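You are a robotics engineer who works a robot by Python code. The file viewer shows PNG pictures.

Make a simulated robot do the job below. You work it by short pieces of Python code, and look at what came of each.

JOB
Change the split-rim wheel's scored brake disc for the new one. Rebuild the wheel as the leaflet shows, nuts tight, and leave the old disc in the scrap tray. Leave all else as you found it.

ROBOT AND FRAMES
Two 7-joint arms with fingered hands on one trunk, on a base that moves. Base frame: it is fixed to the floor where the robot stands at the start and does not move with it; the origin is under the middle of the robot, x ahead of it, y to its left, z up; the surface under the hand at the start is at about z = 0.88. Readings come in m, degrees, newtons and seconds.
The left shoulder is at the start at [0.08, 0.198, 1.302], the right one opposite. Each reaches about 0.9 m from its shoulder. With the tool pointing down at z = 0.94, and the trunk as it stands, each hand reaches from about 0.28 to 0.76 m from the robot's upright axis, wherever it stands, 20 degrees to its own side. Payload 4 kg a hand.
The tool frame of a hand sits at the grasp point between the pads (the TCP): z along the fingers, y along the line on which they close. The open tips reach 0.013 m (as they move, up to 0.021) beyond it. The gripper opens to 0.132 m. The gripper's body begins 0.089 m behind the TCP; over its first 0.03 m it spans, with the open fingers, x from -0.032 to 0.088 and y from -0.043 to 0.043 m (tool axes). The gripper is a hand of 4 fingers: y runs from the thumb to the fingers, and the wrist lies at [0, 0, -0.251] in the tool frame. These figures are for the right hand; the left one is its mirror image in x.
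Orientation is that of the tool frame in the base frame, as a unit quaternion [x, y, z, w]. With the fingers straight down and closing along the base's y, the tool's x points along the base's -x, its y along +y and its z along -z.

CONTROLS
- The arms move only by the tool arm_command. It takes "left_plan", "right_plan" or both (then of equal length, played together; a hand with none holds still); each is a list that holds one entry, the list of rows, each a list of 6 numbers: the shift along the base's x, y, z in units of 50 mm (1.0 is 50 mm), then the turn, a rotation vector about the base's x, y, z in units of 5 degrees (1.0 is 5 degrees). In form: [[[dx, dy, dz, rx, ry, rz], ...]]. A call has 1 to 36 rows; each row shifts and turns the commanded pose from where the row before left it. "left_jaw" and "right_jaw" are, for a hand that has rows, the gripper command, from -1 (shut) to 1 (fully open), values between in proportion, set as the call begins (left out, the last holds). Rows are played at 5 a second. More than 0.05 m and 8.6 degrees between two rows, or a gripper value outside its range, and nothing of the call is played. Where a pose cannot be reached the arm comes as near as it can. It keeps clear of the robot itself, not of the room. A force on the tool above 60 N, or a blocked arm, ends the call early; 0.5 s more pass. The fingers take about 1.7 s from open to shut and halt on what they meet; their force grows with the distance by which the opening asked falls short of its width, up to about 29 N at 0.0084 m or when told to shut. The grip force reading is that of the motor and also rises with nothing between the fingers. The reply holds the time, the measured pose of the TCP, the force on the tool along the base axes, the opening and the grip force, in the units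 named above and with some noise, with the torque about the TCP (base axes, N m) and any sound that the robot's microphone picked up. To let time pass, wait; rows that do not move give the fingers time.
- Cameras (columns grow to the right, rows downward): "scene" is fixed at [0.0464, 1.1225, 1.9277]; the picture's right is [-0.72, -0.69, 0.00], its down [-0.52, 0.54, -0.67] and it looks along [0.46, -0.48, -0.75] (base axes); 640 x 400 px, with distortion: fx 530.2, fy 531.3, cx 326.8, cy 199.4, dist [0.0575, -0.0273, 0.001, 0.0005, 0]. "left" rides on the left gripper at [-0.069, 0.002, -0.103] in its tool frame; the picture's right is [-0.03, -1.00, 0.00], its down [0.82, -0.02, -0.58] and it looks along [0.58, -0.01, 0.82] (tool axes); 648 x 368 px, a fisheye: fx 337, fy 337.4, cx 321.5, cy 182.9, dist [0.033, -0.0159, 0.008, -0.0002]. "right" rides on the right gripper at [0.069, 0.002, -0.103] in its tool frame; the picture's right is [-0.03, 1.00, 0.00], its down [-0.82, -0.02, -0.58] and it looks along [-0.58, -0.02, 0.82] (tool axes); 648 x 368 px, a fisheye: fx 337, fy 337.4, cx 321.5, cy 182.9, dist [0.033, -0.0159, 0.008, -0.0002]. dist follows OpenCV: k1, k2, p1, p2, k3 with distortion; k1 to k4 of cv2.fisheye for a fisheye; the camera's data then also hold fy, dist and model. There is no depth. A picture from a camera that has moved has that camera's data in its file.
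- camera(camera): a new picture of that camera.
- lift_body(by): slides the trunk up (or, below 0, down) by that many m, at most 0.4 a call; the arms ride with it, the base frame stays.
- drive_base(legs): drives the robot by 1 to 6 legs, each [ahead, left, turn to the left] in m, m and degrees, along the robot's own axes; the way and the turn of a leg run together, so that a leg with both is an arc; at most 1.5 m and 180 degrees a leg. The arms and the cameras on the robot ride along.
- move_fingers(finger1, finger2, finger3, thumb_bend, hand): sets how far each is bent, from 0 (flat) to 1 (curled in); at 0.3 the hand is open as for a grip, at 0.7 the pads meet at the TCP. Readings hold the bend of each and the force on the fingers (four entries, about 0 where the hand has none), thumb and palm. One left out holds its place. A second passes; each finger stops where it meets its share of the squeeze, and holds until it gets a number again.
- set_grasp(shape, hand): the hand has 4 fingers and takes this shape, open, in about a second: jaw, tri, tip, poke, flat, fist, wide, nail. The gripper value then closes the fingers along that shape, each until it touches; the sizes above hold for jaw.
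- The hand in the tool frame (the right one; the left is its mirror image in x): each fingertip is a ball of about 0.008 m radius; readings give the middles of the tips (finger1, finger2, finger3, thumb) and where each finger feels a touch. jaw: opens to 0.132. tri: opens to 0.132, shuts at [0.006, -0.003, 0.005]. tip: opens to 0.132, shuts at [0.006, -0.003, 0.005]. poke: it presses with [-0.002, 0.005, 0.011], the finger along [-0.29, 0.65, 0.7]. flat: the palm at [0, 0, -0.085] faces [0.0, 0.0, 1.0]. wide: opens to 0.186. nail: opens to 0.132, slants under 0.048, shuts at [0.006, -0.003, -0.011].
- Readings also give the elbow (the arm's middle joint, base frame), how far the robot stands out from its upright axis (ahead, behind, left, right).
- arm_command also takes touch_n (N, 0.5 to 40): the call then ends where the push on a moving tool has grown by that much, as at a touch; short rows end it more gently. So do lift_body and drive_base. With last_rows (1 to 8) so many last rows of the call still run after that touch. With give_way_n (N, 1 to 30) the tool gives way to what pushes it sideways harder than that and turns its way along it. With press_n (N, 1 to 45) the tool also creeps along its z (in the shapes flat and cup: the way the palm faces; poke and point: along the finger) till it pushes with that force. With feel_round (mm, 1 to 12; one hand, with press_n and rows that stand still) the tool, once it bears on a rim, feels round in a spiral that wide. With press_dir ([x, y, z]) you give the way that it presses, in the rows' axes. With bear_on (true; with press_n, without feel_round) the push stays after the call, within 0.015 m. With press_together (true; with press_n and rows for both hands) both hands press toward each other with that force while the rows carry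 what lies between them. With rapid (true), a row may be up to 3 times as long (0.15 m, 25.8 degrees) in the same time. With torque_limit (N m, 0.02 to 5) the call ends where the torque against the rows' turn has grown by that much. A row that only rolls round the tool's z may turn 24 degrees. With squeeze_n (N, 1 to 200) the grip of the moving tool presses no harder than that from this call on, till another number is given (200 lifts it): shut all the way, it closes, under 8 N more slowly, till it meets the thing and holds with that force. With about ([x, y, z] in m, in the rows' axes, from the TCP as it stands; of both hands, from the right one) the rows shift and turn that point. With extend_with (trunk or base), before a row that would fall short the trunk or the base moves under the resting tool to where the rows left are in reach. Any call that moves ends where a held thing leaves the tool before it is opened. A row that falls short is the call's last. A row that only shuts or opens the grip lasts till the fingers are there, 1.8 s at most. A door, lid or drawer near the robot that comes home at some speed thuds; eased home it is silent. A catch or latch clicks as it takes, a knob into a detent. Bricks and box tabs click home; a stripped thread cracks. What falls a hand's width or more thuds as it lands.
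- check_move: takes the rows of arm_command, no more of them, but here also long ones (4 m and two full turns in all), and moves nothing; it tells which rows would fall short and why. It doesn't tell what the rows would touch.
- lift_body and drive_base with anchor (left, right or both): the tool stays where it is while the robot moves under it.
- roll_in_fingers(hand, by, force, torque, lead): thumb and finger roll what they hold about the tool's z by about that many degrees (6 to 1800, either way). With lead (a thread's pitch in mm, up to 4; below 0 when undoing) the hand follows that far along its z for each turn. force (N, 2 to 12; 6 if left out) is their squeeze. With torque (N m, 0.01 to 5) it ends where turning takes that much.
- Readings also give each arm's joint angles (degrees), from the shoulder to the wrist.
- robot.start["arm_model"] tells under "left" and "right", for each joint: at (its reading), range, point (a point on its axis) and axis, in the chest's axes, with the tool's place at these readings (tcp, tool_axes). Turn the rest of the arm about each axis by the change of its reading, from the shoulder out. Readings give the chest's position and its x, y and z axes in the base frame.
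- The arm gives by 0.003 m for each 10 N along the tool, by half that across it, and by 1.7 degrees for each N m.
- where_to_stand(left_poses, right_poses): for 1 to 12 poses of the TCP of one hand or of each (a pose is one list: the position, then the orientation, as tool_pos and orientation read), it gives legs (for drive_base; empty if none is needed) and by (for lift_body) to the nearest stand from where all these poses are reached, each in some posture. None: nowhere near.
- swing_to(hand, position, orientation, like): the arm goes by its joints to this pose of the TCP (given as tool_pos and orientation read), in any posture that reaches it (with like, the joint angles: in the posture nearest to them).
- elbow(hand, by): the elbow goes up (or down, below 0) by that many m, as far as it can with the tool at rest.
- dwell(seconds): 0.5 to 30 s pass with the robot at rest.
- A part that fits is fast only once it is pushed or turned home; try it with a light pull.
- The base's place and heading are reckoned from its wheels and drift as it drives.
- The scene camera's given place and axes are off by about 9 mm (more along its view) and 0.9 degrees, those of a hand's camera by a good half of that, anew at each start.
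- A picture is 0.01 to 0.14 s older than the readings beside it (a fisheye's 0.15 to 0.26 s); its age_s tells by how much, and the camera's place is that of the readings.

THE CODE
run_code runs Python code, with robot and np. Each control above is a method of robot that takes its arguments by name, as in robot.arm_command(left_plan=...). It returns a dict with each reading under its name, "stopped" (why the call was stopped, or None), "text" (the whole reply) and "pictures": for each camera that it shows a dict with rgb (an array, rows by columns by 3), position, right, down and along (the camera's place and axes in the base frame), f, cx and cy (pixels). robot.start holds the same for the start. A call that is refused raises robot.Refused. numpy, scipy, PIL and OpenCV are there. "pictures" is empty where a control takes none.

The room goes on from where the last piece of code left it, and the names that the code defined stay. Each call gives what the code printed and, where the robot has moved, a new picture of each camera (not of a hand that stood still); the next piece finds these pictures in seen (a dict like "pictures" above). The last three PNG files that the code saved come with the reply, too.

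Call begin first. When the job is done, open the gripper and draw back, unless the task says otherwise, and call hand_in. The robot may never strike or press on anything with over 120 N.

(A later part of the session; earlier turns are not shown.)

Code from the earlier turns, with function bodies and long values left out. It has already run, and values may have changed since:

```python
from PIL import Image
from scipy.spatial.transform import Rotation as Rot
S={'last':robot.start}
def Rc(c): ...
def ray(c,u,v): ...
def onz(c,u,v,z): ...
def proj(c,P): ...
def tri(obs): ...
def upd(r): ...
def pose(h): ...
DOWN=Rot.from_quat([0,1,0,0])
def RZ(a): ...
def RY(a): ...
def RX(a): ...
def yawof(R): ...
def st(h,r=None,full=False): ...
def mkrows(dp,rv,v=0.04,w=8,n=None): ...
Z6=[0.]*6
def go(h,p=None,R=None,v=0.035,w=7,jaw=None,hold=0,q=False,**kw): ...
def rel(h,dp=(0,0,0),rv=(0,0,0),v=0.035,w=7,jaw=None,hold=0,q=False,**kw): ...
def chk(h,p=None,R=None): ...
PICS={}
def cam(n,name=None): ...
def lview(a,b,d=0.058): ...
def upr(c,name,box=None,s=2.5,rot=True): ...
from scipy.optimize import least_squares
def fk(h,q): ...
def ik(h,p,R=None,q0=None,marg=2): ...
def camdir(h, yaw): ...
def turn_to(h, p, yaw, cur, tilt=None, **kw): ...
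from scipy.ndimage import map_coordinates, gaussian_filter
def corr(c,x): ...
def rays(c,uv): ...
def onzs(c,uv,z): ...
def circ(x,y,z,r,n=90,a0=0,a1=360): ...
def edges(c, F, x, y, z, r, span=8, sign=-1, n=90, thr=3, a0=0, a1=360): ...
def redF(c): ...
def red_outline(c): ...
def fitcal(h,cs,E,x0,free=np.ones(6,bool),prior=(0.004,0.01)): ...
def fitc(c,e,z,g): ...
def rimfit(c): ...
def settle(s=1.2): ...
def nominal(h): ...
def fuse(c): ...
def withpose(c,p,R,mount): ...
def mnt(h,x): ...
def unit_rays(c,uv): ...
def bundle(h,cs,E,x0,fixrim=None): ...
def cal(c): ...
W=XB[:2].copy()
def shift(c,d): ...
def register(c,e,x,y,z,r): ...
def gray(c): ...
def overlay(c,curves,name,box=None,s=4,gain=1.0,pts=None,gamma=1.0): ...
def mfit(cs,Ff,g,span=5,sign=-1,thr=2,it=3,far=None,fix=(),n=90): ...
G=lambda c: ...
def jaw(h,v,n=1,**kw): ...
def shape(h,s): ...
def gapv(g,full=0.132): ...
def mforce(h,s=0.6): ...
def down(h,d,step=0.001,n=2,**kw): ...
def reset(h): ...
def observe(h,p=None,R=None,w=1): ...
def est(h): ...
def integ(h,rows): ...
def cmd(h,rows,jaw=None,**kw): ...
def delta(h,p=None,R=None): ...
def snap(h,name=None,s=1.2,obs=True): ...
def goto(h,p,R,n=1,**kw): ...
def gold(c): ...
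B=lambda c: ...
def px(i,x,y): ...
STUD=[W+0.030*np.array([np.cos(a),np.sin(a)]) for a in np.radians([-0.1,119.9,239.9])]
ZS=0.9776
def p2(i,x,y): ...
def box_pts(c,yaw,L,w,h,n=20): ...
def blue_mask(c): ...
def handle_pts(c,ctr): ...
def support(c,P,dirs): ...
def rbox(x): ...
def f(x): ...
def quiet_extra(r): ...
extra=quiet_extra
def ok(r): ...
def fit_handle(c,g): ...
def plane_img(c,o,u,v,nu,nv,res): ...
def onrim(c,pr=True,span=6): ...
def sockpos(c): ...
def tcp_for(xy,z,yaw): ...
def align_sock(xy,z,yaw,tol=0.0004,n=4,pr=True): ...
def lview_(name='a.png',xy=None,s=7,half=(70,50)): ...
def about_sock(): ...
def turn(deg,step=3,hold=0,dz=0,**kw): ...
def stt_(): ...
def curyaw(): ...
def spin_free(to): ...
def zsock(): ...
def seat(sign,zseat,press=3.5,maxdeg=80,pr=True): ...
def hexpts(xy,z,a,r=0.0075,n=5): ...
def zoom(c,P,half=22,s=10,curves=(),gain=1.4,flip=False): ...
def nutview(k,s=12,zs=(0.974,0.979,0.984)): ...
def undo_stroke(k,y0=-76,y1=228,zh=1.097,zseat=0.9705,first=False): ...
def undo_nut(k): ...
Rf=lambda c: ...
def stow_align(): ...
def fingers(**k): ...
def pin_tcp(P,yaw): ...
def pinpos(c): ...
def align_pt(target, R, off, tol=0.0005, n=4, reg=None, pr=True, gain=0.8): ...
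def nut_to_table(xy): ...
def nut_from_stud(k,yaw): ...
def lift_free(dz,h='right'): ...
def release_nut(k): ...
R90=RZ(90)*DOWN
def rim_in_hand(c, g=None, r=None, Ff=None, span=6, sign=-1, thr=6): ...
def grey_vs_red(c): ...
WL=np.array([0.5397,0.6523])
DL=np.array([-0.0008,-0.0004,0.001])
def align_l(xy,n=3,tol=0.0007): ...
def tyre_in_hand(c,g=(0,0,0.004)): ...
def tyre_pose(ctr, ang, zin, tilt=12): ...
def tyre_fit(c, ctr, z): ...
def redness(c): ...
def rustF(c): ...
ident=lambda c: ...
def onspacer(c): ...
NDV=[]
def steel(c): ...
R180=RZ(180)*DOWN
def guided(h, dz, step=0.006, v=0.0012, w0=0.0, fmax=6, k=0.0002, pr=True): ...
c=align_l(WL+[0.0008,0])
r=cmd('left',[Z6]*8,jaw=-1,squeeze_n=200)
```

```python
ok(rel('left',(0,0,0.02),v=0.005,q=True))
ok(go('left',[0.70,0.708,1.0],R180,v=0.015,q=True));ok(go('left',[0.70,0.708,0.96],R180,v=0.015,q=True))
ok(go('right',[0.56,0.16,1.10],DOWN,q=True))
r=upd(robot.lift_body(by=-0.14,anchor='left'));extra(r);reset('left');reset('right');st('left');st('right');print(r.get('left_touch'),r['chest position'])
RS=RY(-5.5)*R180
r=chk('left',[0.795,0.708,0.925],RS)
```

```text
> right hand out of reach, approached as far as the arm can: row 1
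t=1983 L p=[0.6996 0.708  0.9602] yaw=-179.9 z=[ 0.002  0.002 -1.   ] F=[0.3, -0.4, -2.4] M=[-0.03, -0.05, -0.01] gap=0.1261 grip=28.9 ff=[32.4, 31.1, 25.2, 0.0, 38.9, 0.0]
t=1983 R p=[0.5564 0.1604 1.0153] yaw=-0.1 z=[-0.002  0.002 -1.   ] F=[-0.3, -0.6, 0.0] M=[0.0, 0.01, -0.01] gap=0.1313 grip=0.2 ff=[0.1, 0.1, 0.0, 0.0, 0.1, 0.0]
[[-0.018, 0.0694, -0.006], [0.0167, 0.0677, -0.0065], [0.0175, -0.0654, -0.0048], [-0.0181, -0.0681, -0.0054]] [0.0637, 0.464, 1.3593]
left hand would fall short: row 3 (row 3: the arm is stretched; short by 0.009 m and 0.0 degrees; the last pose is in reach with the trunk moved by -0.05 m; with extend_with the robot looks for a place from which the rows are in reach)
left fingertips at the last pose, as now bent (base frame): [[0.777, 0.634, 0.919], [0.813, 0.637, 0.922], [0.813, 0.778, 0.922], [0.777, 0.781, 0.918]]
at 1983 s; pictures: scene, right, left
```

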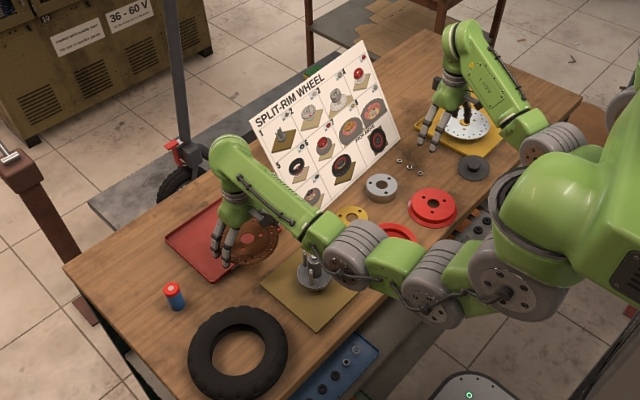

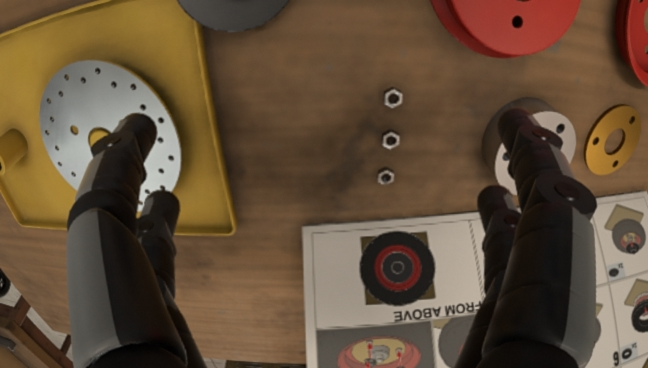

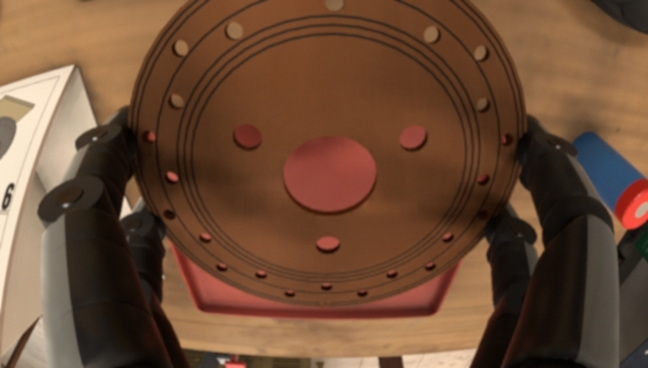

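```python
r=upd(robot.lift_body(by=-0.06,anchor='left'));extra(r);reset('left');reset('right');st('left');st('right');print(r['chest position'])
r=chk('left',[0.792,0.708,0.92],RS)
if 'every row is in reach' not in r['text']:
    RS=RY(-7.5)*R180;r=chk('left',[0.792,0.708,0.92],RS)
ok(go('left',[0.792,0.708,0.925],RS,v=0.012))
r=down('left',0.034,0.001,3)
c=snap('left',obs=False);print(c['P'],c['F'],S['last'].get('left_touch'))
```

```text
t=1985 L p=[0.6999 0.7084 0.9604] yaw=-179.9 z=[ 0.002  0.002 -1.   ] F=[0.5, -0.9, -3.4] M=[0.02, -0.01, -0.01] gap=0.1261 grip=29.0 ff=[32.4, 31.3, 25.1, 0.0, 38.8, 0.0]
t=1985 R p=[0.5554 0.1613 0.9554] yaw=-0.1 z=[-0.002  0.002 -1.   ] F=[0.1, 0.0, 0.1] M=[-0.02, 0.02, 0.01] gap=0.1313 grip=0.1 ff=[0.0, 0.0, 0.0, 0.0, 0.0, 0.0]
[0.0641, 0.4643, 1.3087]
every row is in reach
left fingertips at the last pose, as now bent (base frame): [[0.773, 0.634, 0.914], [0.809, 0.637, 0.916], [0.809, 0.778, 0.916], [0.774, 0.781, 0.913]]
t=1988 L p=[0.7912 0.7076 0.9258] yaw=180.0 z=[ 0.102  0.002 -0.995] F=[-0.9, 0.1, -1.9] M=[-0.01, -0.05, 0.02] gap=0.1264 grip=29.5 ff=[32.4, 30.8, 25.0, 0.1, 38.6, 0.0]
   > stopped in row 31 (left hand): the force on the tool changed by as much as was asked; the commanded pose now lies on the row's line, as far along as the tool got
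t=1994 L p=[0.7919 0.7075 0.8981] yaw=-179.9 z=[ 0.096  0.002 -0.995] F=[-0.6, -1.0, -1.0] M=[0.02, 0.04, 0.02] gap=0.1264 grip=28.8 ff=[32.7, 31.0, 25.0, 0.0, 39.3, 0.0] STOP=stopped in row 31 (left hand): the force on the tool changed by as much as was asked; the commanded pose now lies on the row's line, as far along as the tool got
[0.7913 0.7077 0.898 ] [-0.14 -0.3  -1.29] [[-0.018, 0.0689, -0.0057], [0.0166, 0.0673, -0.007], [0.0162, -0.0655, -0.0048], [-0.0182, -0.0676, -0.0037]]
at 1996 s; pictures: scene, right, left
```

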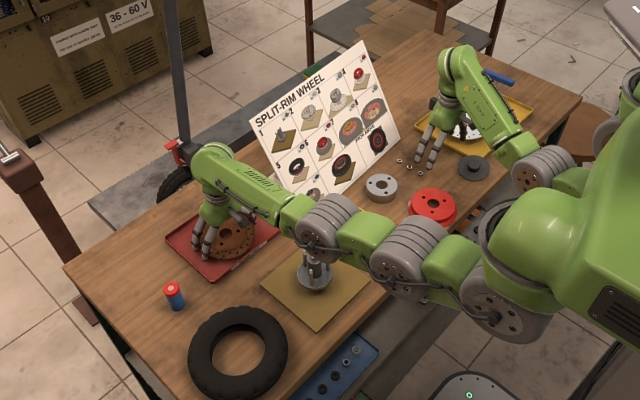

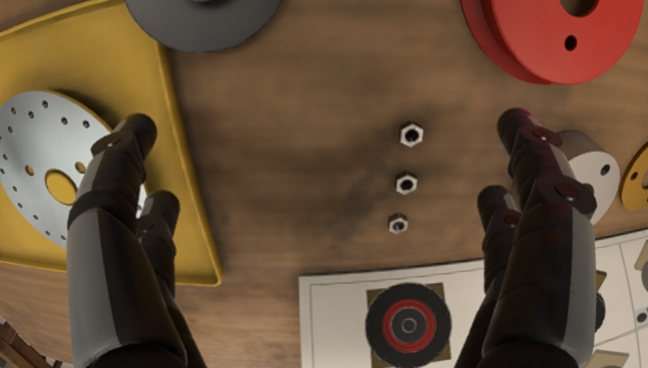

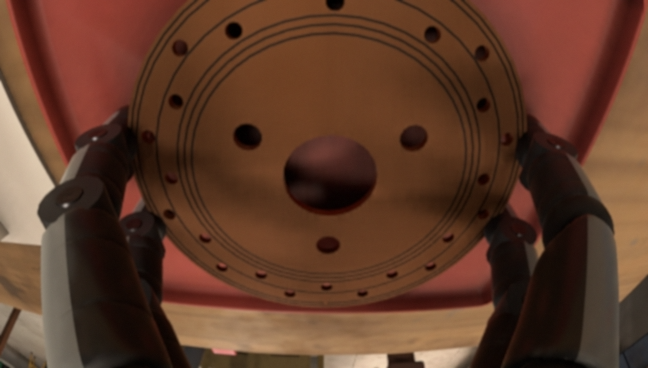

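```python
ok(rel('left',(0,0,0.001),q=True))
for g in [0.128,0.132,0.136,0.146]:
    r=cmd('left',[Z6]*4,jaw=gapv(g,0.186));st('left');print(r.get('left_touch'))
lift_free(0.03,'left')
ok(go('left',[0.74,0.708,0.97],R180,q=True));c=snap('left','scrap')
r=upd(robot.lift_body(by=0.12));extra(r);reset('left');reset('right');st('left');st('right');print(r['chest position'],r['trunk travel left (down, up)'])
overlay(c,[],'a.png',(60,0,600,330),2.2,gain=1.2);
```

```text
t=1998 L p=[0.7924 0.7074 0.9031] yaw=180.0 z=[ 0.1    0.004 -0.995] F=[-0.6, -0.4, 4.5] M=[0.0, 0.11, 0.07] gap=0.1236 grip=2.8 ff=[2.1, 0.0, 0.1, 0.0, 2.7, 0.1]
[[-0.0193, 0.0696, 0.0135], None, None, [-0.0193, -0.0662, 0.0136]]
t=2000 L p=[0.7908 0.7088 0.9019] yaw=-179.9 z=[ 0.096  0.    -0.995] F=[-0.2, -0.2, 0.1] M=[0.01, -0.03, -0.04] gap=0.1318 grip=0.1 ff=[0.0, 0.0, 0.1, 0.1, 0.0, 0.0]
None
t=2001 L p=[0.7908 0.7088 0.902 ] yaw=-179.9 z=[ 0.096  0.    -0.995] F=[0.4, 0.1, 0.5] M=[0.01, 0.03, -0.01] gap=0.1329 grip=0.1 ff=[0.0, 0.0, 0.1, 0.0, 0.0, 0.0]
None
t=2003 L p=[0.7908 0.7088 0.902 ] yaw=-179.9 z=[ 0.096  0.    -0.995] F=[-0.9, -0.2, -0.6] M=[0.03, 0.01, 0.0] gap=0.1449 grip=0.1 ff=[0.0, 0.0, 0.1, 0.0, 0.0, 0.0]
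None
t=2010 L p=[0.7377 0.7082 1.0874] yaw=180.0 z=[ 0.006 -0.002 -1.   ] F=[-0.6, 0.6, 0.1] M=[0.05, 0.02, -0.02] gap=0.1449 grip=0.0 ff=[0.0, 0.0, 0.1, 0.0, 0.0, 0.0]
t=2010 R p=[0.5563 0.1597 1.0746] yaw=-0.1 z=[-0.002  0.002 -1.   ] F=[-0.3, -0.9, -0.1] M=[-0.01, 0.05, 0.0] gap=0.1313 grip=0.1 ff=[0.0, 0.0, 0.0, 0.1, 0.0, 0.1]
[0.0631, 0.4644, 1.4189] [-0.83, 0.01]
at 2010 s; pictures: scene, right, left, a.png
```

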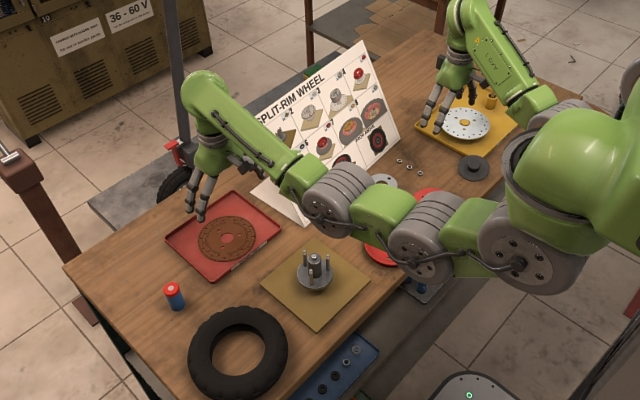

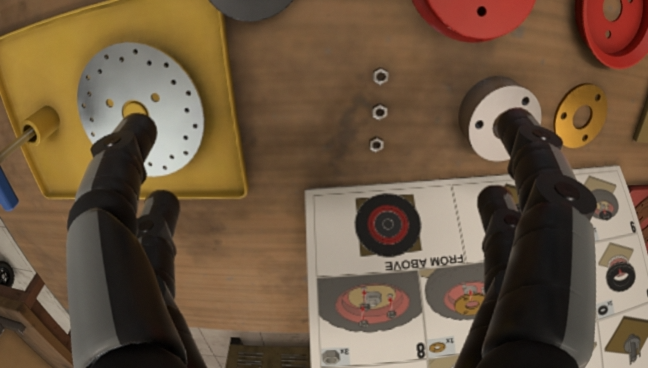

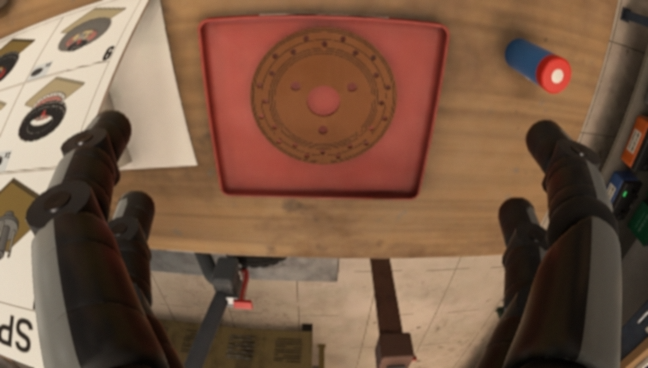

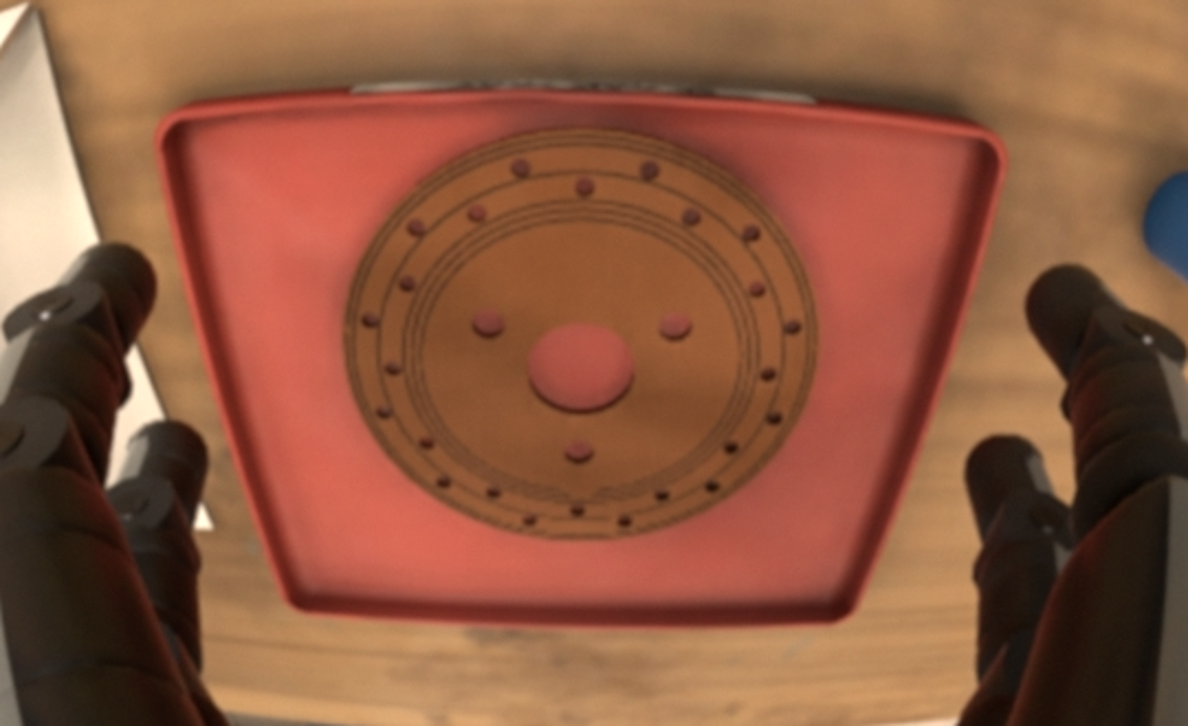

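```python
ok(go('left',[0.62,0.80,1.06],RZ(135)*DOWN,q=True));shape('left','jaw')
ok(go('left',[0.545,0.84,1.04],R90,jaw=1,q=True))
ok(go('left',[0.545,0.82,1.0],RX(-30)*R90))
ok(go('right',[0.55,0.45,1.04],DOWN,q=True))
BV=[]
for yaw,off,z in [(0,0.015,1.015),(45,0.015,1.015),(90,0.015,1.015),(150,0.015,1.015),(90,0.0,1.0),(0,0.0,1.0)]:
    d=camdir('right',yaw);ok(go('right',[*(W+d*off),z],RZ(yaw)*DOWN,q=True));BV.append(snap('right'))
fl=mfit(BV,steel,[*W,0.922,0.040],span=5,thr=2);print('flange',fl)
print('post',mfit(BV,gray,[*W,0.9776,0.0139],span=4,far=(110,250),thr=4,n=40))
print('pin',mfit(BV,gray,[*W,0.9868,0.0047],span=3,thr=4,n=24))
for s_ in STUD: print('stud',mfit(BV,gray,[*s_,ZS,0.003],span=3,thr=3,n=16))
ims=[overlay(BV[i],[circ(*fl[0]),circ(*W,0.9776,0.0139,30),circ(*W,0.9868,0.005,20)]+[circ(*s_,ZS,0.003,12) for s_ in STUD],None,(230,40,420,240),4.5,gain=1.4) for i in (0,2)]
Image.fromarray(np.hstack(ims)).save('a.png')
```

```text
t=2017 L p=[0.5476 0.8181 0.9994] yaw=90.1 z=[ 0.002 -0.496 -0.868] F=[0.3, -0.6, -0.5] M=[-0.02, 0.04, 0.0] gap=0.1318 grip=0.0 ff=[0.1, 0.1, 0.0, 0.1, 0.0, 0.0]
flange (array([0.5407, 0.6525, 0.9227, 0.0399]), 0.357, 426)
post (array([0.5414, 0.6527, 0.9742, 0.0129]), 0.242, 186)
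pin (array([0.5407, 0.6524, 0.9862, 0.0049]), 0.321, 126)
stud (array([0.5704, 0.6526, 0.9769, 0.0029]), 0.339, 88)
stud (array([0.5253, 0.6789, 0.9769, 0.003 ]), 0.23, 55)
stud (array([0.5254, 0.6266, 0.9772, 0.003 ]), 0.152, 72)
at 2041 s; pictures: scene, right, left, a.png
```

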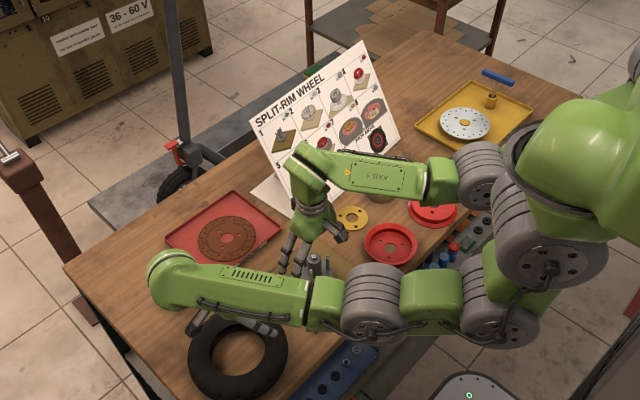

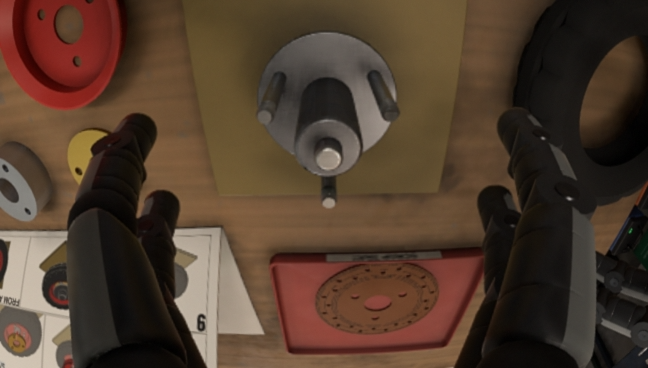

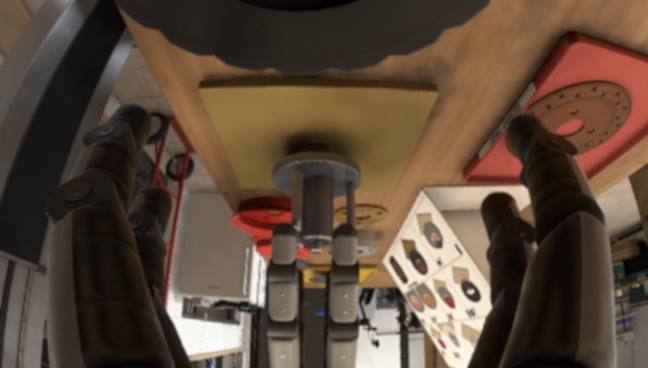

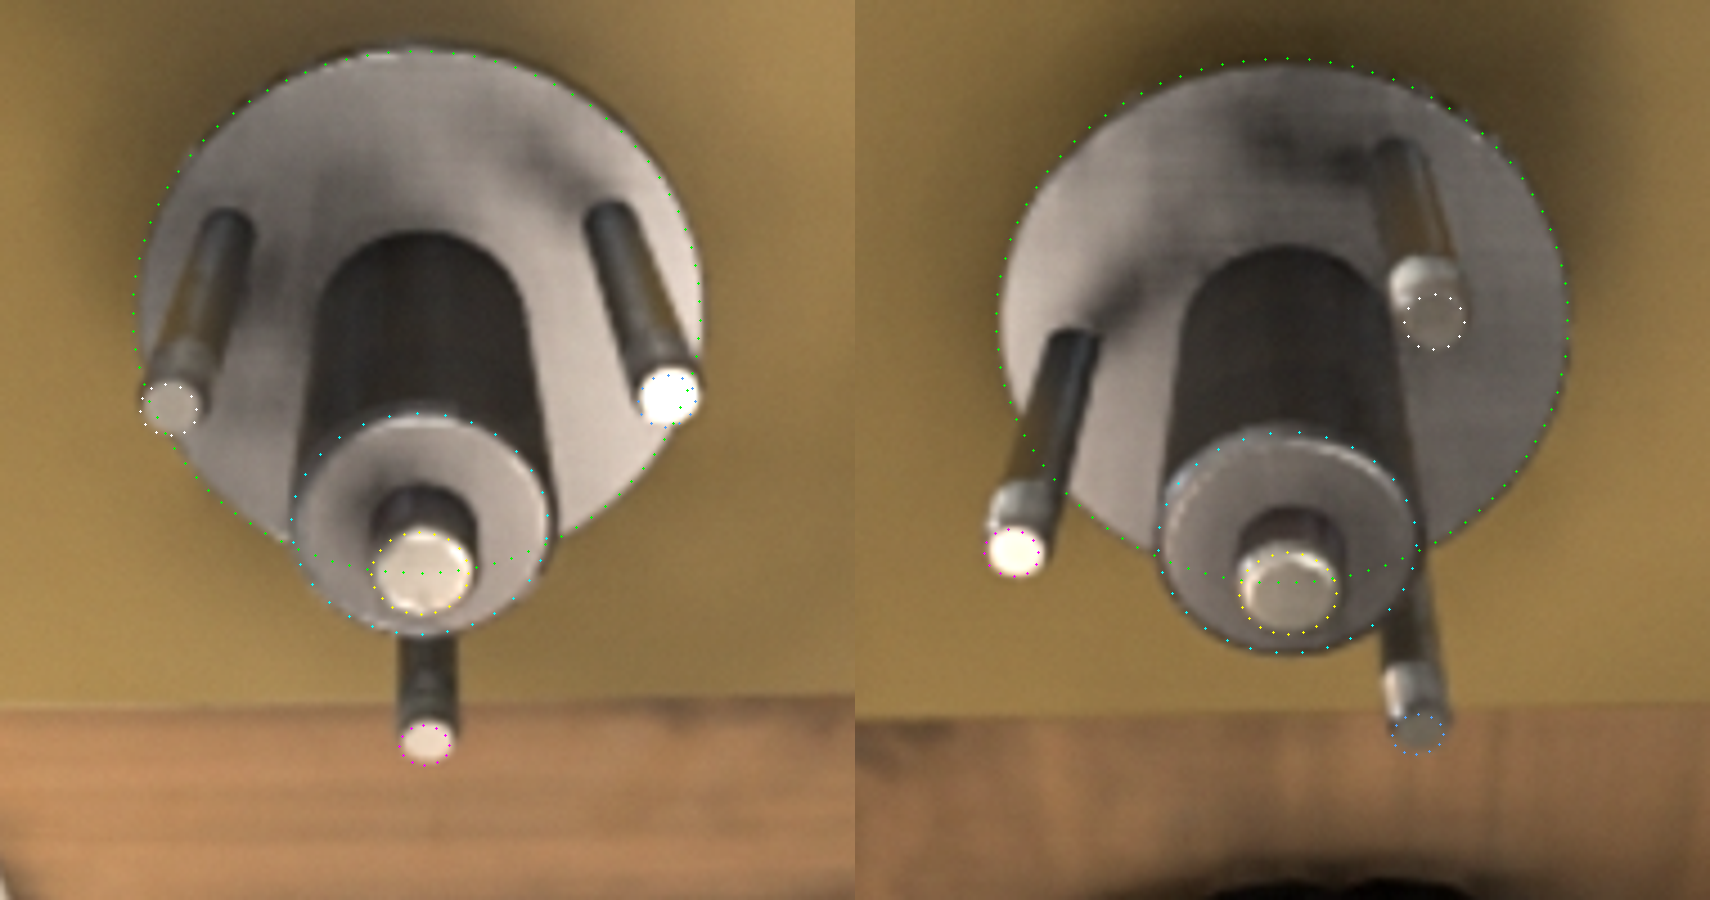

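```python
def hole_edges(c,ctr,r,span=4.0,n=24,thr=14,R=None):
    # outermost edge of a hole: where the colour first leaves that of the face around it
    a=np.radians(np.arange(n)*360/n);ring=np.c_[np.cos(a),np.sin(a),np.zeros(n)]
    if R is not None: ring=R.apply(ring)
    p=proj(c,ctr+ring*r);nn=proj(c,ctr+ring*(r+1e-4))-p;nn/=np.linalg.norm(nn,axis=1)[:,None]
    s=np.arange(span,-span-.01,-0.25);img=c['rgb'].astype(float);out=[]
    for a_,b in zip(p,nn):
        q=a_+s[:,None]*b
        if q.min()<1 or q[:,0].max()>646 or q[:,1].max()>366: continue
        v=np.stack([map_coordinates(img[...,k],[q[:,1],q[:,0]],order=1) for k in range(3)],1)
        g=np.linalg.norm(gaussian_filter(np.gradient(v,axis=0)*4,(1.5,0)),axis=1)
        if g.max()<thr*0.5: continue
        pk=[i for i in range(1,len(s)-1) if g[i]>=g[i-1] and g[i]>g[i+1] and g[i]>0.45*g.max()]
        if not pk: continue
        i=pk[0];o=0.5*(g[i-1]-g[i+1])/(g[i-1]-2*g[i]+g[i+1]-1e-9);out.append(a_+(s[i]-o*0.25)*b)
    return np.array(out).reshape(-1,2)
def pattern(x,rb,rh): # x: cx,cy,z,yaw
    return [(np.array(x[:3]),rb)]+[(np.array([x[0]+0.03*np.cos(a),x[1]+0.03*np.sin(a),x[2]]),rh) for a in np.radians(x[3]+np.arange(3)*120)]
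def fit_pattern(cs,g,rb=0.0146,rh=0.0045,fixz=False,free_r=False,spans=(5,3,2.5)):
    g=np.array(g,float);rr=np.array([rb,rh])
    for sp_ in spans:
        D=[(c['position'],k,rays(c,e)) for c in cs for k,(o,r) in enumerate(pattern(g,*rr)) for e in [hole_edges(c,o,r,span=sp_,n=40 if k==0 else 20)] if len(e)]
        def un(y): return np.r_[y[0],y[1],g[2] if fixz else y[2],y[3]],(y[4:6] if free_r else rr)
        def f(y):
            x,r2=un(y);pt=pattern(x,*r2);o=[]
            for p,k,d in D:
                P=p+d*((x[2]-p[2])/d[:,2])[:,None];o.append((np.hypot(P[:,0]-pt[k][0][0],P[:,1]-pt[k][0][1])-pt[k][1])*1000)
            return np.concatenate(o+[(y[2:3]-g[2])*10,(y[4:6]-rr)*10])
        s=least_squares(f,np.r_[g,rr],loss='cauchy',f_scale=0.2,x_scale=[.001,.001,.001,2,.001,.001]);g,rr=un(s.x)
    return g,np.array(rr),round(float(np.median(np.abs(s.fun))),3),len(s.fun)
def pcurves(x,rr): return [np.vstack([circ(*o,r,30 if k==0 else 14) for k,(o,r) in enumerate(pattern(x,*rr))])]
for c in NDV: print('new disc',fit_pattern([c],[0.5921,-0.0195,0.908,0],free_r=True))
ims=[]
for nm,g in [('rimUdown',[0.4785,0.460,0.8835,0.5]),('rimLdown',[0.4775,0.292,0.904,0]),('spdown',[0.610,0.334,0.911,30]),('platedown',[0.6065,0.453,0.8845,30])]:
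    c=PICS[nm];x,rr,m,n=fit_pattern([c],g,free_r=True,spans=(7,4,2.5));print(nm,x,rr,m,n);ims.append(zoom(c,x[:3],100,2.4,pcurves(x,rr)))
Image.fromarray(np.hstack(ims)).save('a.png')
ok(go('right',[0.55,0.40,1.05],DOWN,q=True))
```

```text
new disc (array([ 0.5909, -0.0192,  0.909 , -0.2519]), array([0.0154, 0.0046]), 0.101, 103)
new disc (array([ 0.5915, -0.0198,  0.9087, -0.0322]), array([0.0154, 0.0044]), 0.1, 103)
new disc (array([ 0.5915, -0.0199,  0.9083, -0.093 ]), array([0.0154, 0.0045]), 0.086, 103)
new disc (array([ 0.592 , -0.0194,  0.9081, -0.1133]), array([0.0154, 0.0045]), 0.11, 101)
new disc (array([ 0.592 , -0.0189,  0.9082, -0.0886]), array([0.0154, 0.0045]), 0.078, 103)
rimUdown [0.4774 0.4614 0.8828 1.1817] [0.0156 0.0045] 0.068 103
rimLdown [0.4775 0.2914 0.9032 0.0134] [0.0154 0.0044] 0.07 103
spdown [ 0.61    0.3324  0.9099 30.2353] [0.0154 0.0045] 0.044 103
platedown [ 0.607   0.4535  0.8843 30.4411] [0.0155 0.0045] 0.057 103
at 2044 s; pictures: scene, right, a.png
```

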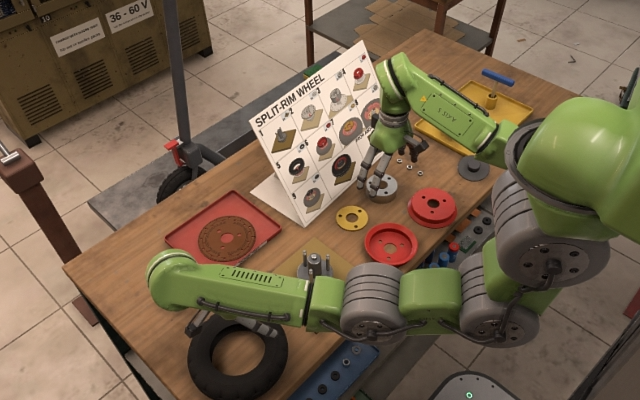

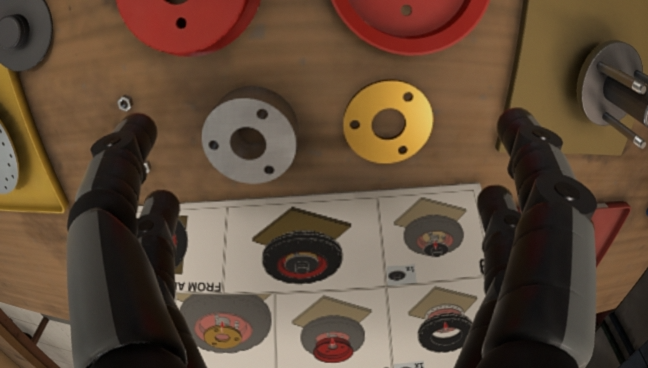

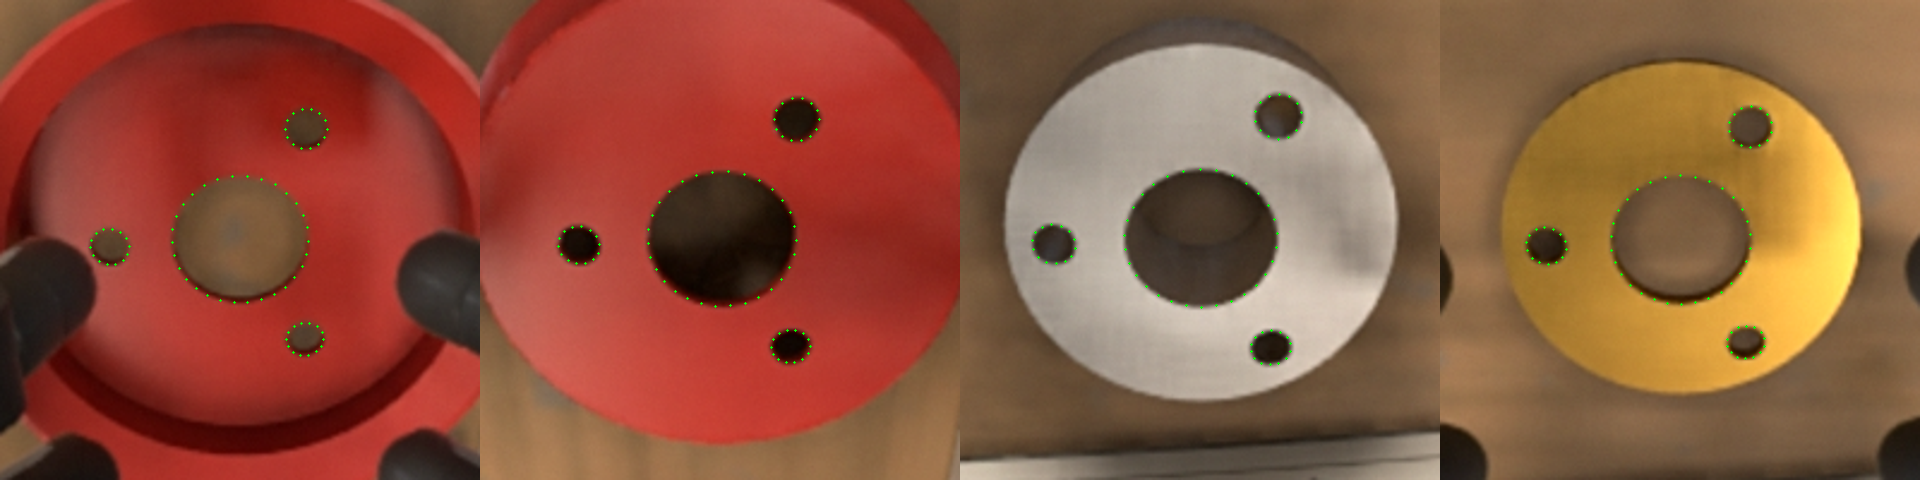

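```python
RB,RH=0.0155,0.0045
def locate(c,g):
    x,rr,m,n=fit_pattern([c],g,RB,RH);return x,m,n
def servo_over(g,z,R,off=(0,0),tol=0.0006,n=4):
    # centre the TCP over a lying part, by its hole pattern seen in the hand camera
    ok(go('right',[g[0]+off[0],g[1]+off[1],z],R,v=0.01,q=True))
    for i in range(n):
        c=snap('right',s=1.0);x,m,k=locate(c,g);d=x[:3]-c['P'];e=d[:2]+np.array(off)
        print('  part',x,'rel',(d*1000).round(2),m,k,'tilt',c['R'].as_matrix()[:2,2])
        if np.linalg.norm(e)<tol or i==n-1:break
        ok(rel('right',[*(e*0.75),0],q=True))
    return c,x,d
shape('right','wide');cmd('right',[Z6]*3,jaw=gapv(0.152,0.186))
ok(go('right',[0.57,0.10,1.03],R90,q=True));ok(go('right',[0.5916,-0.0194,0.99],R90,q=True))
c,x,d=servo_over([0.5916,-0.0194,0.9083,0],0.935,R90)
r=down('right',-d[2]+0.0068,0.0015,2)
if r['stopped']: raise RuntimeError('touched')
r=cmd('right',[Z6]*8,jaw=-1,squeeze_n=200);st('right',full=True);print(r['right_mean force'],r.get('right_touch'))
print(guided('right',0.018,w0=-3.2))
def in_hand(c,zt,yaw=0):
    # hole pattern of the held part: returns its centre in tool axes and its yaw in the base frame
    o=c['P']+c['R'].apply([0,0,zt]);x,m,n=locate(c,[*o,yaw]);return c['R'].inv().apply(x[:3]-c['P']),x[3],m,n,x
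c=snap('right',s=0.8,obs=False);h_,yw,m,n,x=in_hand(c,-0.0068);print(h_*1000,yw,m,n)
overlay(c,pcurves(x,(RB,RH)),'a.png',(130,0,520,300),3);
```

```text
part [ 0.5915 -0.0183  0.9086 -0.1288] rel [  0.41   1.28 -27.19] 0.071 101 tilt [-0.0037  0.0003]
  part [ 0.5921 -0.0186  0.9087 -0.1019] rel [  0.63  -0.1  -26.24] 0.06 101 tilt [-0.0028 -0.0009]
  part [ 0.5911 -0.0195  0.9082 -0.0268] rel [ -0.63   0.13 -26.37] 0.064 101 tilt [-0.0031 -0.0007]
  part [ 0.5911 -0.0195  0.9083  0.0039] rel [ -0.63   0.11 -26.37] 0.078 101 tilt [-0.003  -0.0007]
t=2064 R p=[ 0.591  -0.0172  0.9021] yaw=90.3 z=[-0.003  0.003 -1.   ] F=[0.9, -0.2, -0.4] M=[-0.04, 0.0, 0.03] gap=0.1484 grip=0.1 ff=[0.0, 0.0, 0.1, 0.0, 0.0, 0.0]
t=2066 R p=[ 0.5911 -0.0169  0.9035] yaw=90.3 z=[-0.001 -0.001 -1.   ] F=[-0.2, 1.8, 0.2] M=[-0.01, -0.08, -0.01] gap=0.1269 grip=29.0 ff=[30.8, 29.5, 29.1, 0.1, 30.8, 0.0] q=[31.4, 24.0, 36.6, 24.1, 148.3, 102.0, -64.0] elb=[0.335, 0.1412, 1.22] tips=[[0.018, 0.0734, 0.0052], [-0.0184, 0.0704, 0.005], [-0.0171, -0.0707, 0.005], [0.0197, -0.0727, 0.0053]] bend=[0.31, 0.32, 0.32, 0.32]
[-0.19, 0.91, 0.73] [[0.0185, 0.0682, -0.005], [-0.0167, 0.0671, -0.0049], [-0.0167, -0.0666, -0.0047], [0.0191, -0.0674, -0.006]]
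  z [0.591, -0.0202, 0.9067] F [ 0.15  0.16 -2.83] M [0.05, -0.02, 0.01] [-0.0054, -0.0049, -0.0048, -0.0051]
  z [0.5924, -0.0182, 0.914] F [-0.09  0.29 -3.38] M [0.01, -0.01, -0.01] [-0.0049, -0.0047, -0.004, -0.0053]
  z [0.5916, -0.0193, 0.9204] F [-0.14 -0.18 -3.38] M [0.01, -0.01, 0.0] [-0.0052, -0.0059, -0.0045, -0.0051]
True
[ 0.0693 -0.5077 -9.3523] 0.570869936429768 0.107 18
at 2074 s; pictures: scene, right, a.png
```

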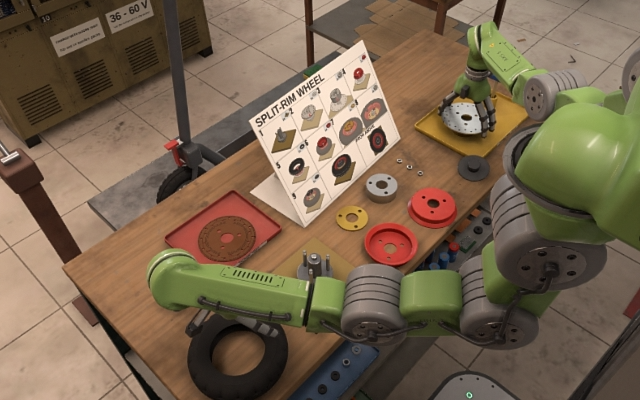

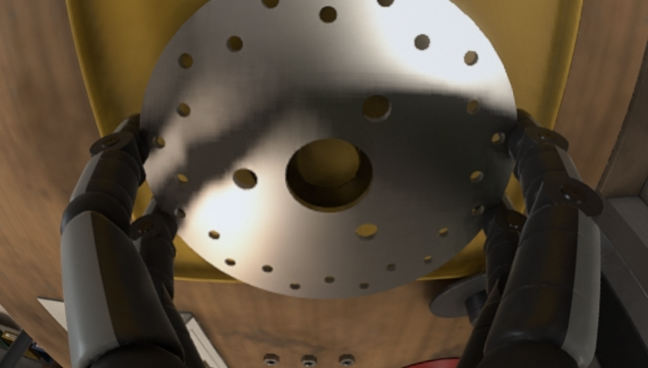

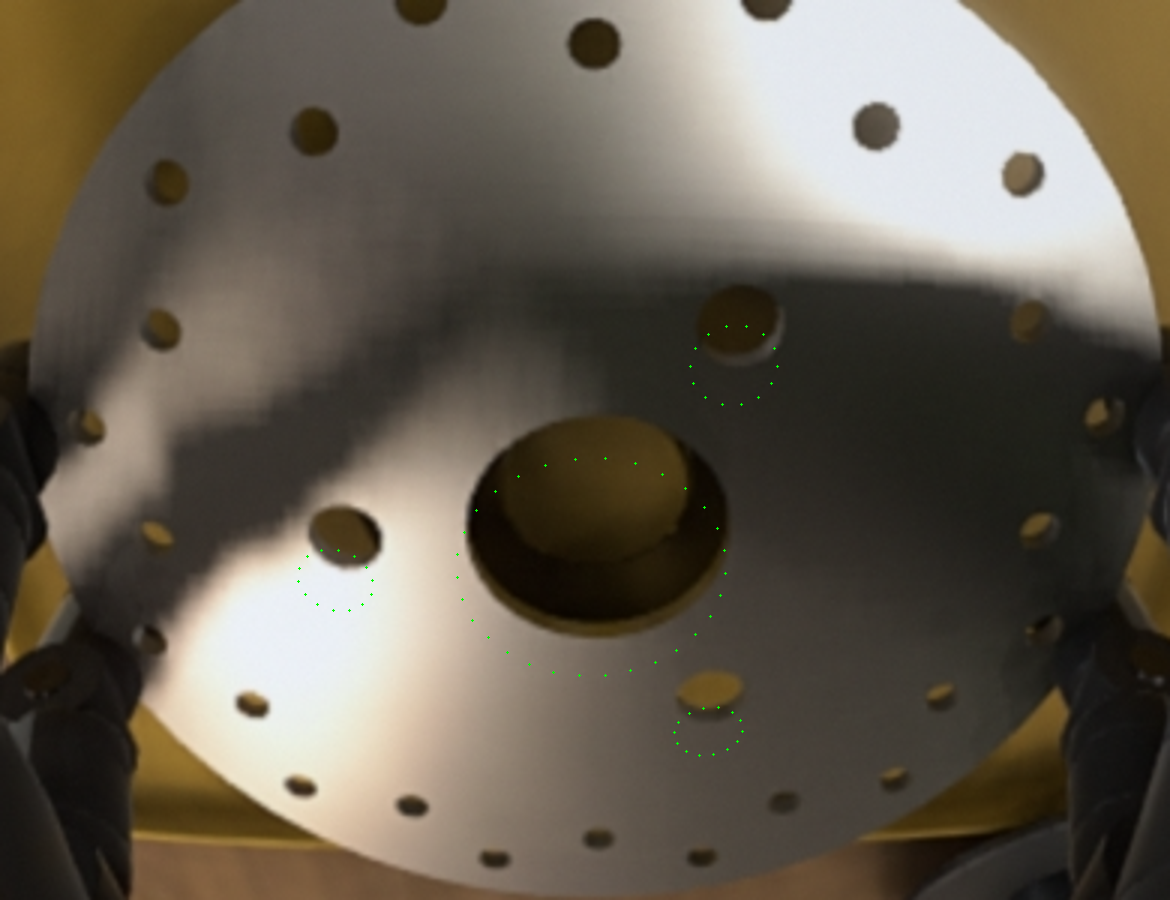

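```python
import inspect
c=snap('right',s=0.5,obs=False);st('right');print(S['last'].get('right_touch'))
best=None
for ox in (0.003,0.0045,0.006):
    o=c['P']+c['R'].apply([ox,0.0005,-0.007])
    x,rr,m,n=fit_pattern([c],[*o,0.3],RB,RH,spans=(7,4,2.5))
    print(x,m,n,c['R'].inv().apply(x[:3]-c['P']))
    if best is None or m<best[1]: best=(x,m)
x=best[0]
overlay(c,pcurves(x,(RB,RH))+[circ(*x[:3],0.07)],'a.png',None,2.5,gain=1.2)
```

```text
t=2074 R p=[ 0.5916 -0.0192  0.9204] yaw=90.2 z=[-0.004  0.001 -1.   ] F=[0.9, -0.4, -4.0] M=[0.0, -0.02, -0.01] gap=0.1269 grip=28.9 ff=[31.4, 30.3, 29.5, 0.0, 32.4, 0.1]
[[0.0179, 0.0683, -0.0055], [-0.0174, 0.0668, -0.0048], [-0.0176, -0.0668, -0.0044], [0.018, -0.0679, -0.005]]
[ 0.5916 -0.0219  0.9258 -0.2835] 0.091 100 [ 0.003   0.0004 -0.0055]
[ 0.5916 -0.0219  0.9258 -0.2821] 0.091 100 [ 0.003   0.0004 -0.0055]
[ 0.5915 -0.022   0.9258 -0.2892] 0.084 99 [ 0.0031  0.0004 -0.0055]
at 2074 s; pictures: scene, a.png
```

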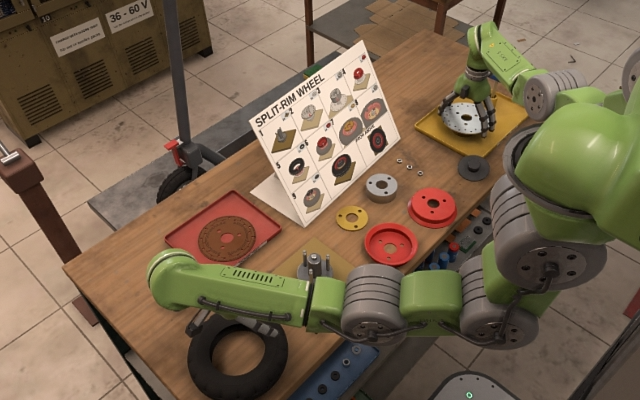

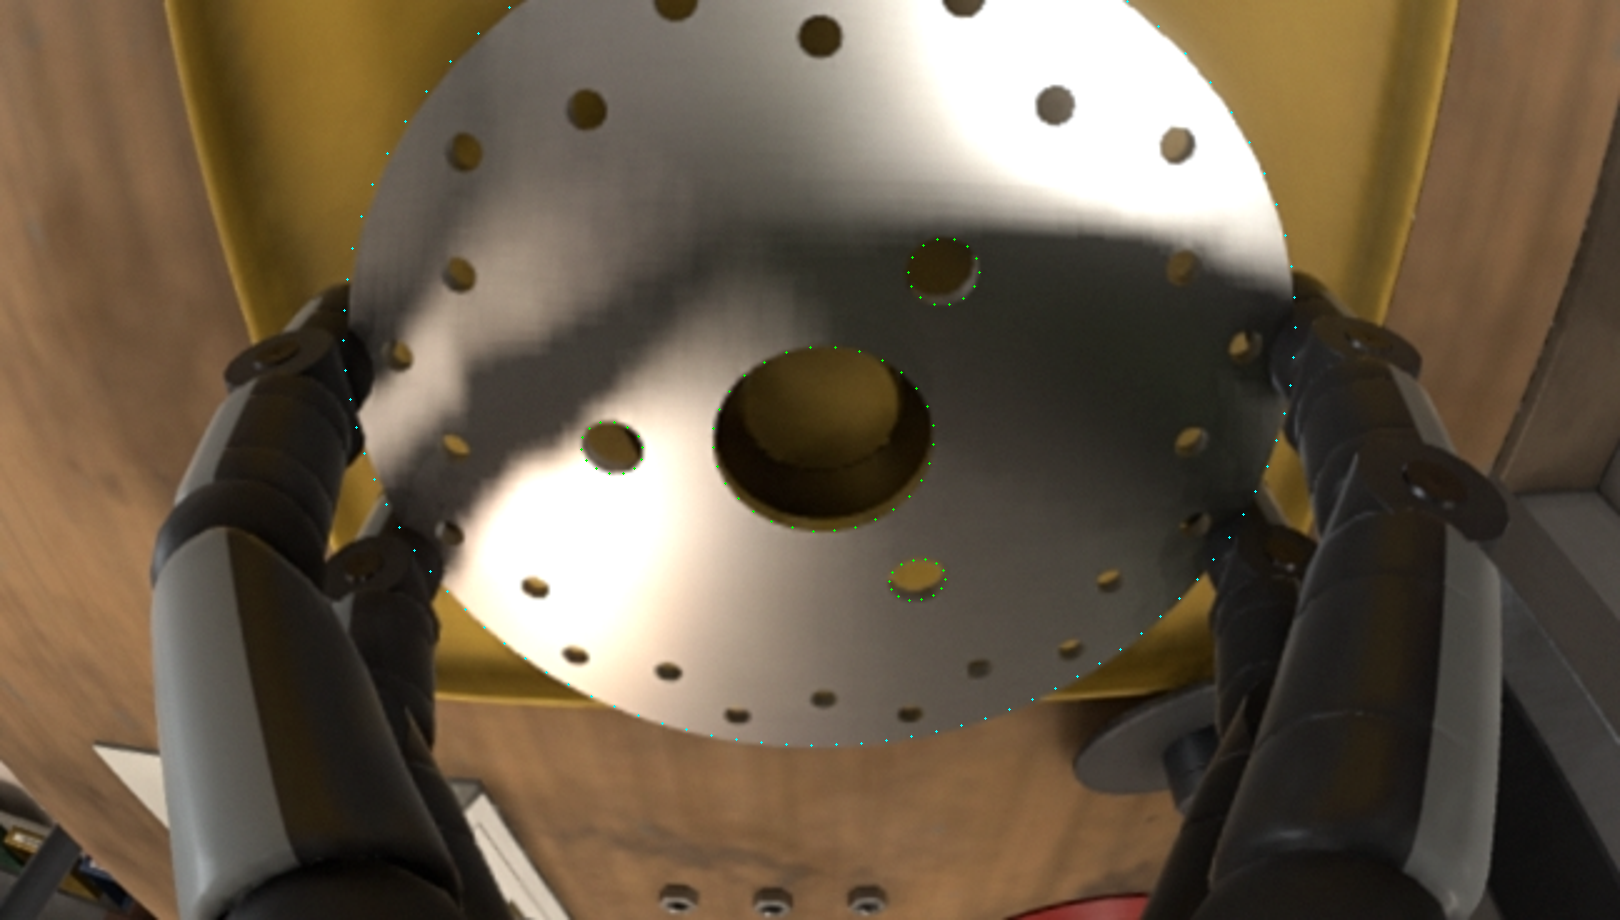

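```python
def fit6(c,x,Rout=None,spans=(3,2.5)):
    # 6-dof fit of the hole pattern (and outer edge) of a held part; base frame
    ctr=np.array(x[:3],float);rv=np.array([0,0,np.radians(x[3])])
    def feats(ctr,rv):
        Rp=Rot.from_rotvec(rv);f=[(ctr,RB,40)]+[(ctr+Rp.apply([0.03*np.cos(a),0.03*np.sin(a),0]),RH,20) for a in np.radians([0,120,240])]
        if Rout: f.append((ctr,Rout,120))
        return Rp,f
    for sp_ in spans:
        Rp,f=feats(ctr,rv)
        D=[(k,rays(c,e)) for k,(o,r,n) in enumerate(f) for e in [hole_edges(c,o,r,span=sp_ if k<4 else sp_+2,n=n,R=Rp)] if len(e)]
        def res(y):
            Rp,f=feats(y[:3],y[3:]);nz=Rp.apply([0,0,1]);p=c['position'];o=[]
            for k,d in D:
                P=p+d*(((y[:3]-p)@nz)/(d@nz))[:,None];o.append((np.linalg.norm(P-f[k][0],axis=1)-f[k][1])*1000)
            return np.concatenate(o)
        s=least_squares(res,np.r_[ctr,rv],loss='cauchy',f_scale=0.15,x_scale=[.001]*3+[.01]*3);ctr,rv=s.x[:3],s.x[3:]
    Rp,f=feats(ctr,rv)
    cur=[np.vstack([o+Rp.apply(circ(0,0,0,r,n//2+4)) for o,r,n in f])]
    return ctr,Rp,round(float(np.median(np.abs(s.fun))),3),len(s.fun),cur
ctr,Rp,m,n,cur=fit6(c,x,0.07)
print(ctr,np.degrees(Rp.as_rotvec()),m,n,'off',c['R'].inv().apply(ctr-c['P']),'handtilt',c['R'].as_matrix()[:,2])
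overlay(c,cur,'a.png',None,2.5,gain=1.2)
```

```text
[ 0.5916 -0.0217  0.9254] [ 0.7307  0.4153 -0.1417] 0.093 183 off [ 0.0028  0.0004 -0.0051] handtilt [-0.0045  0.0013 -1.    ]
at 2074 s; pictures: a.png
```

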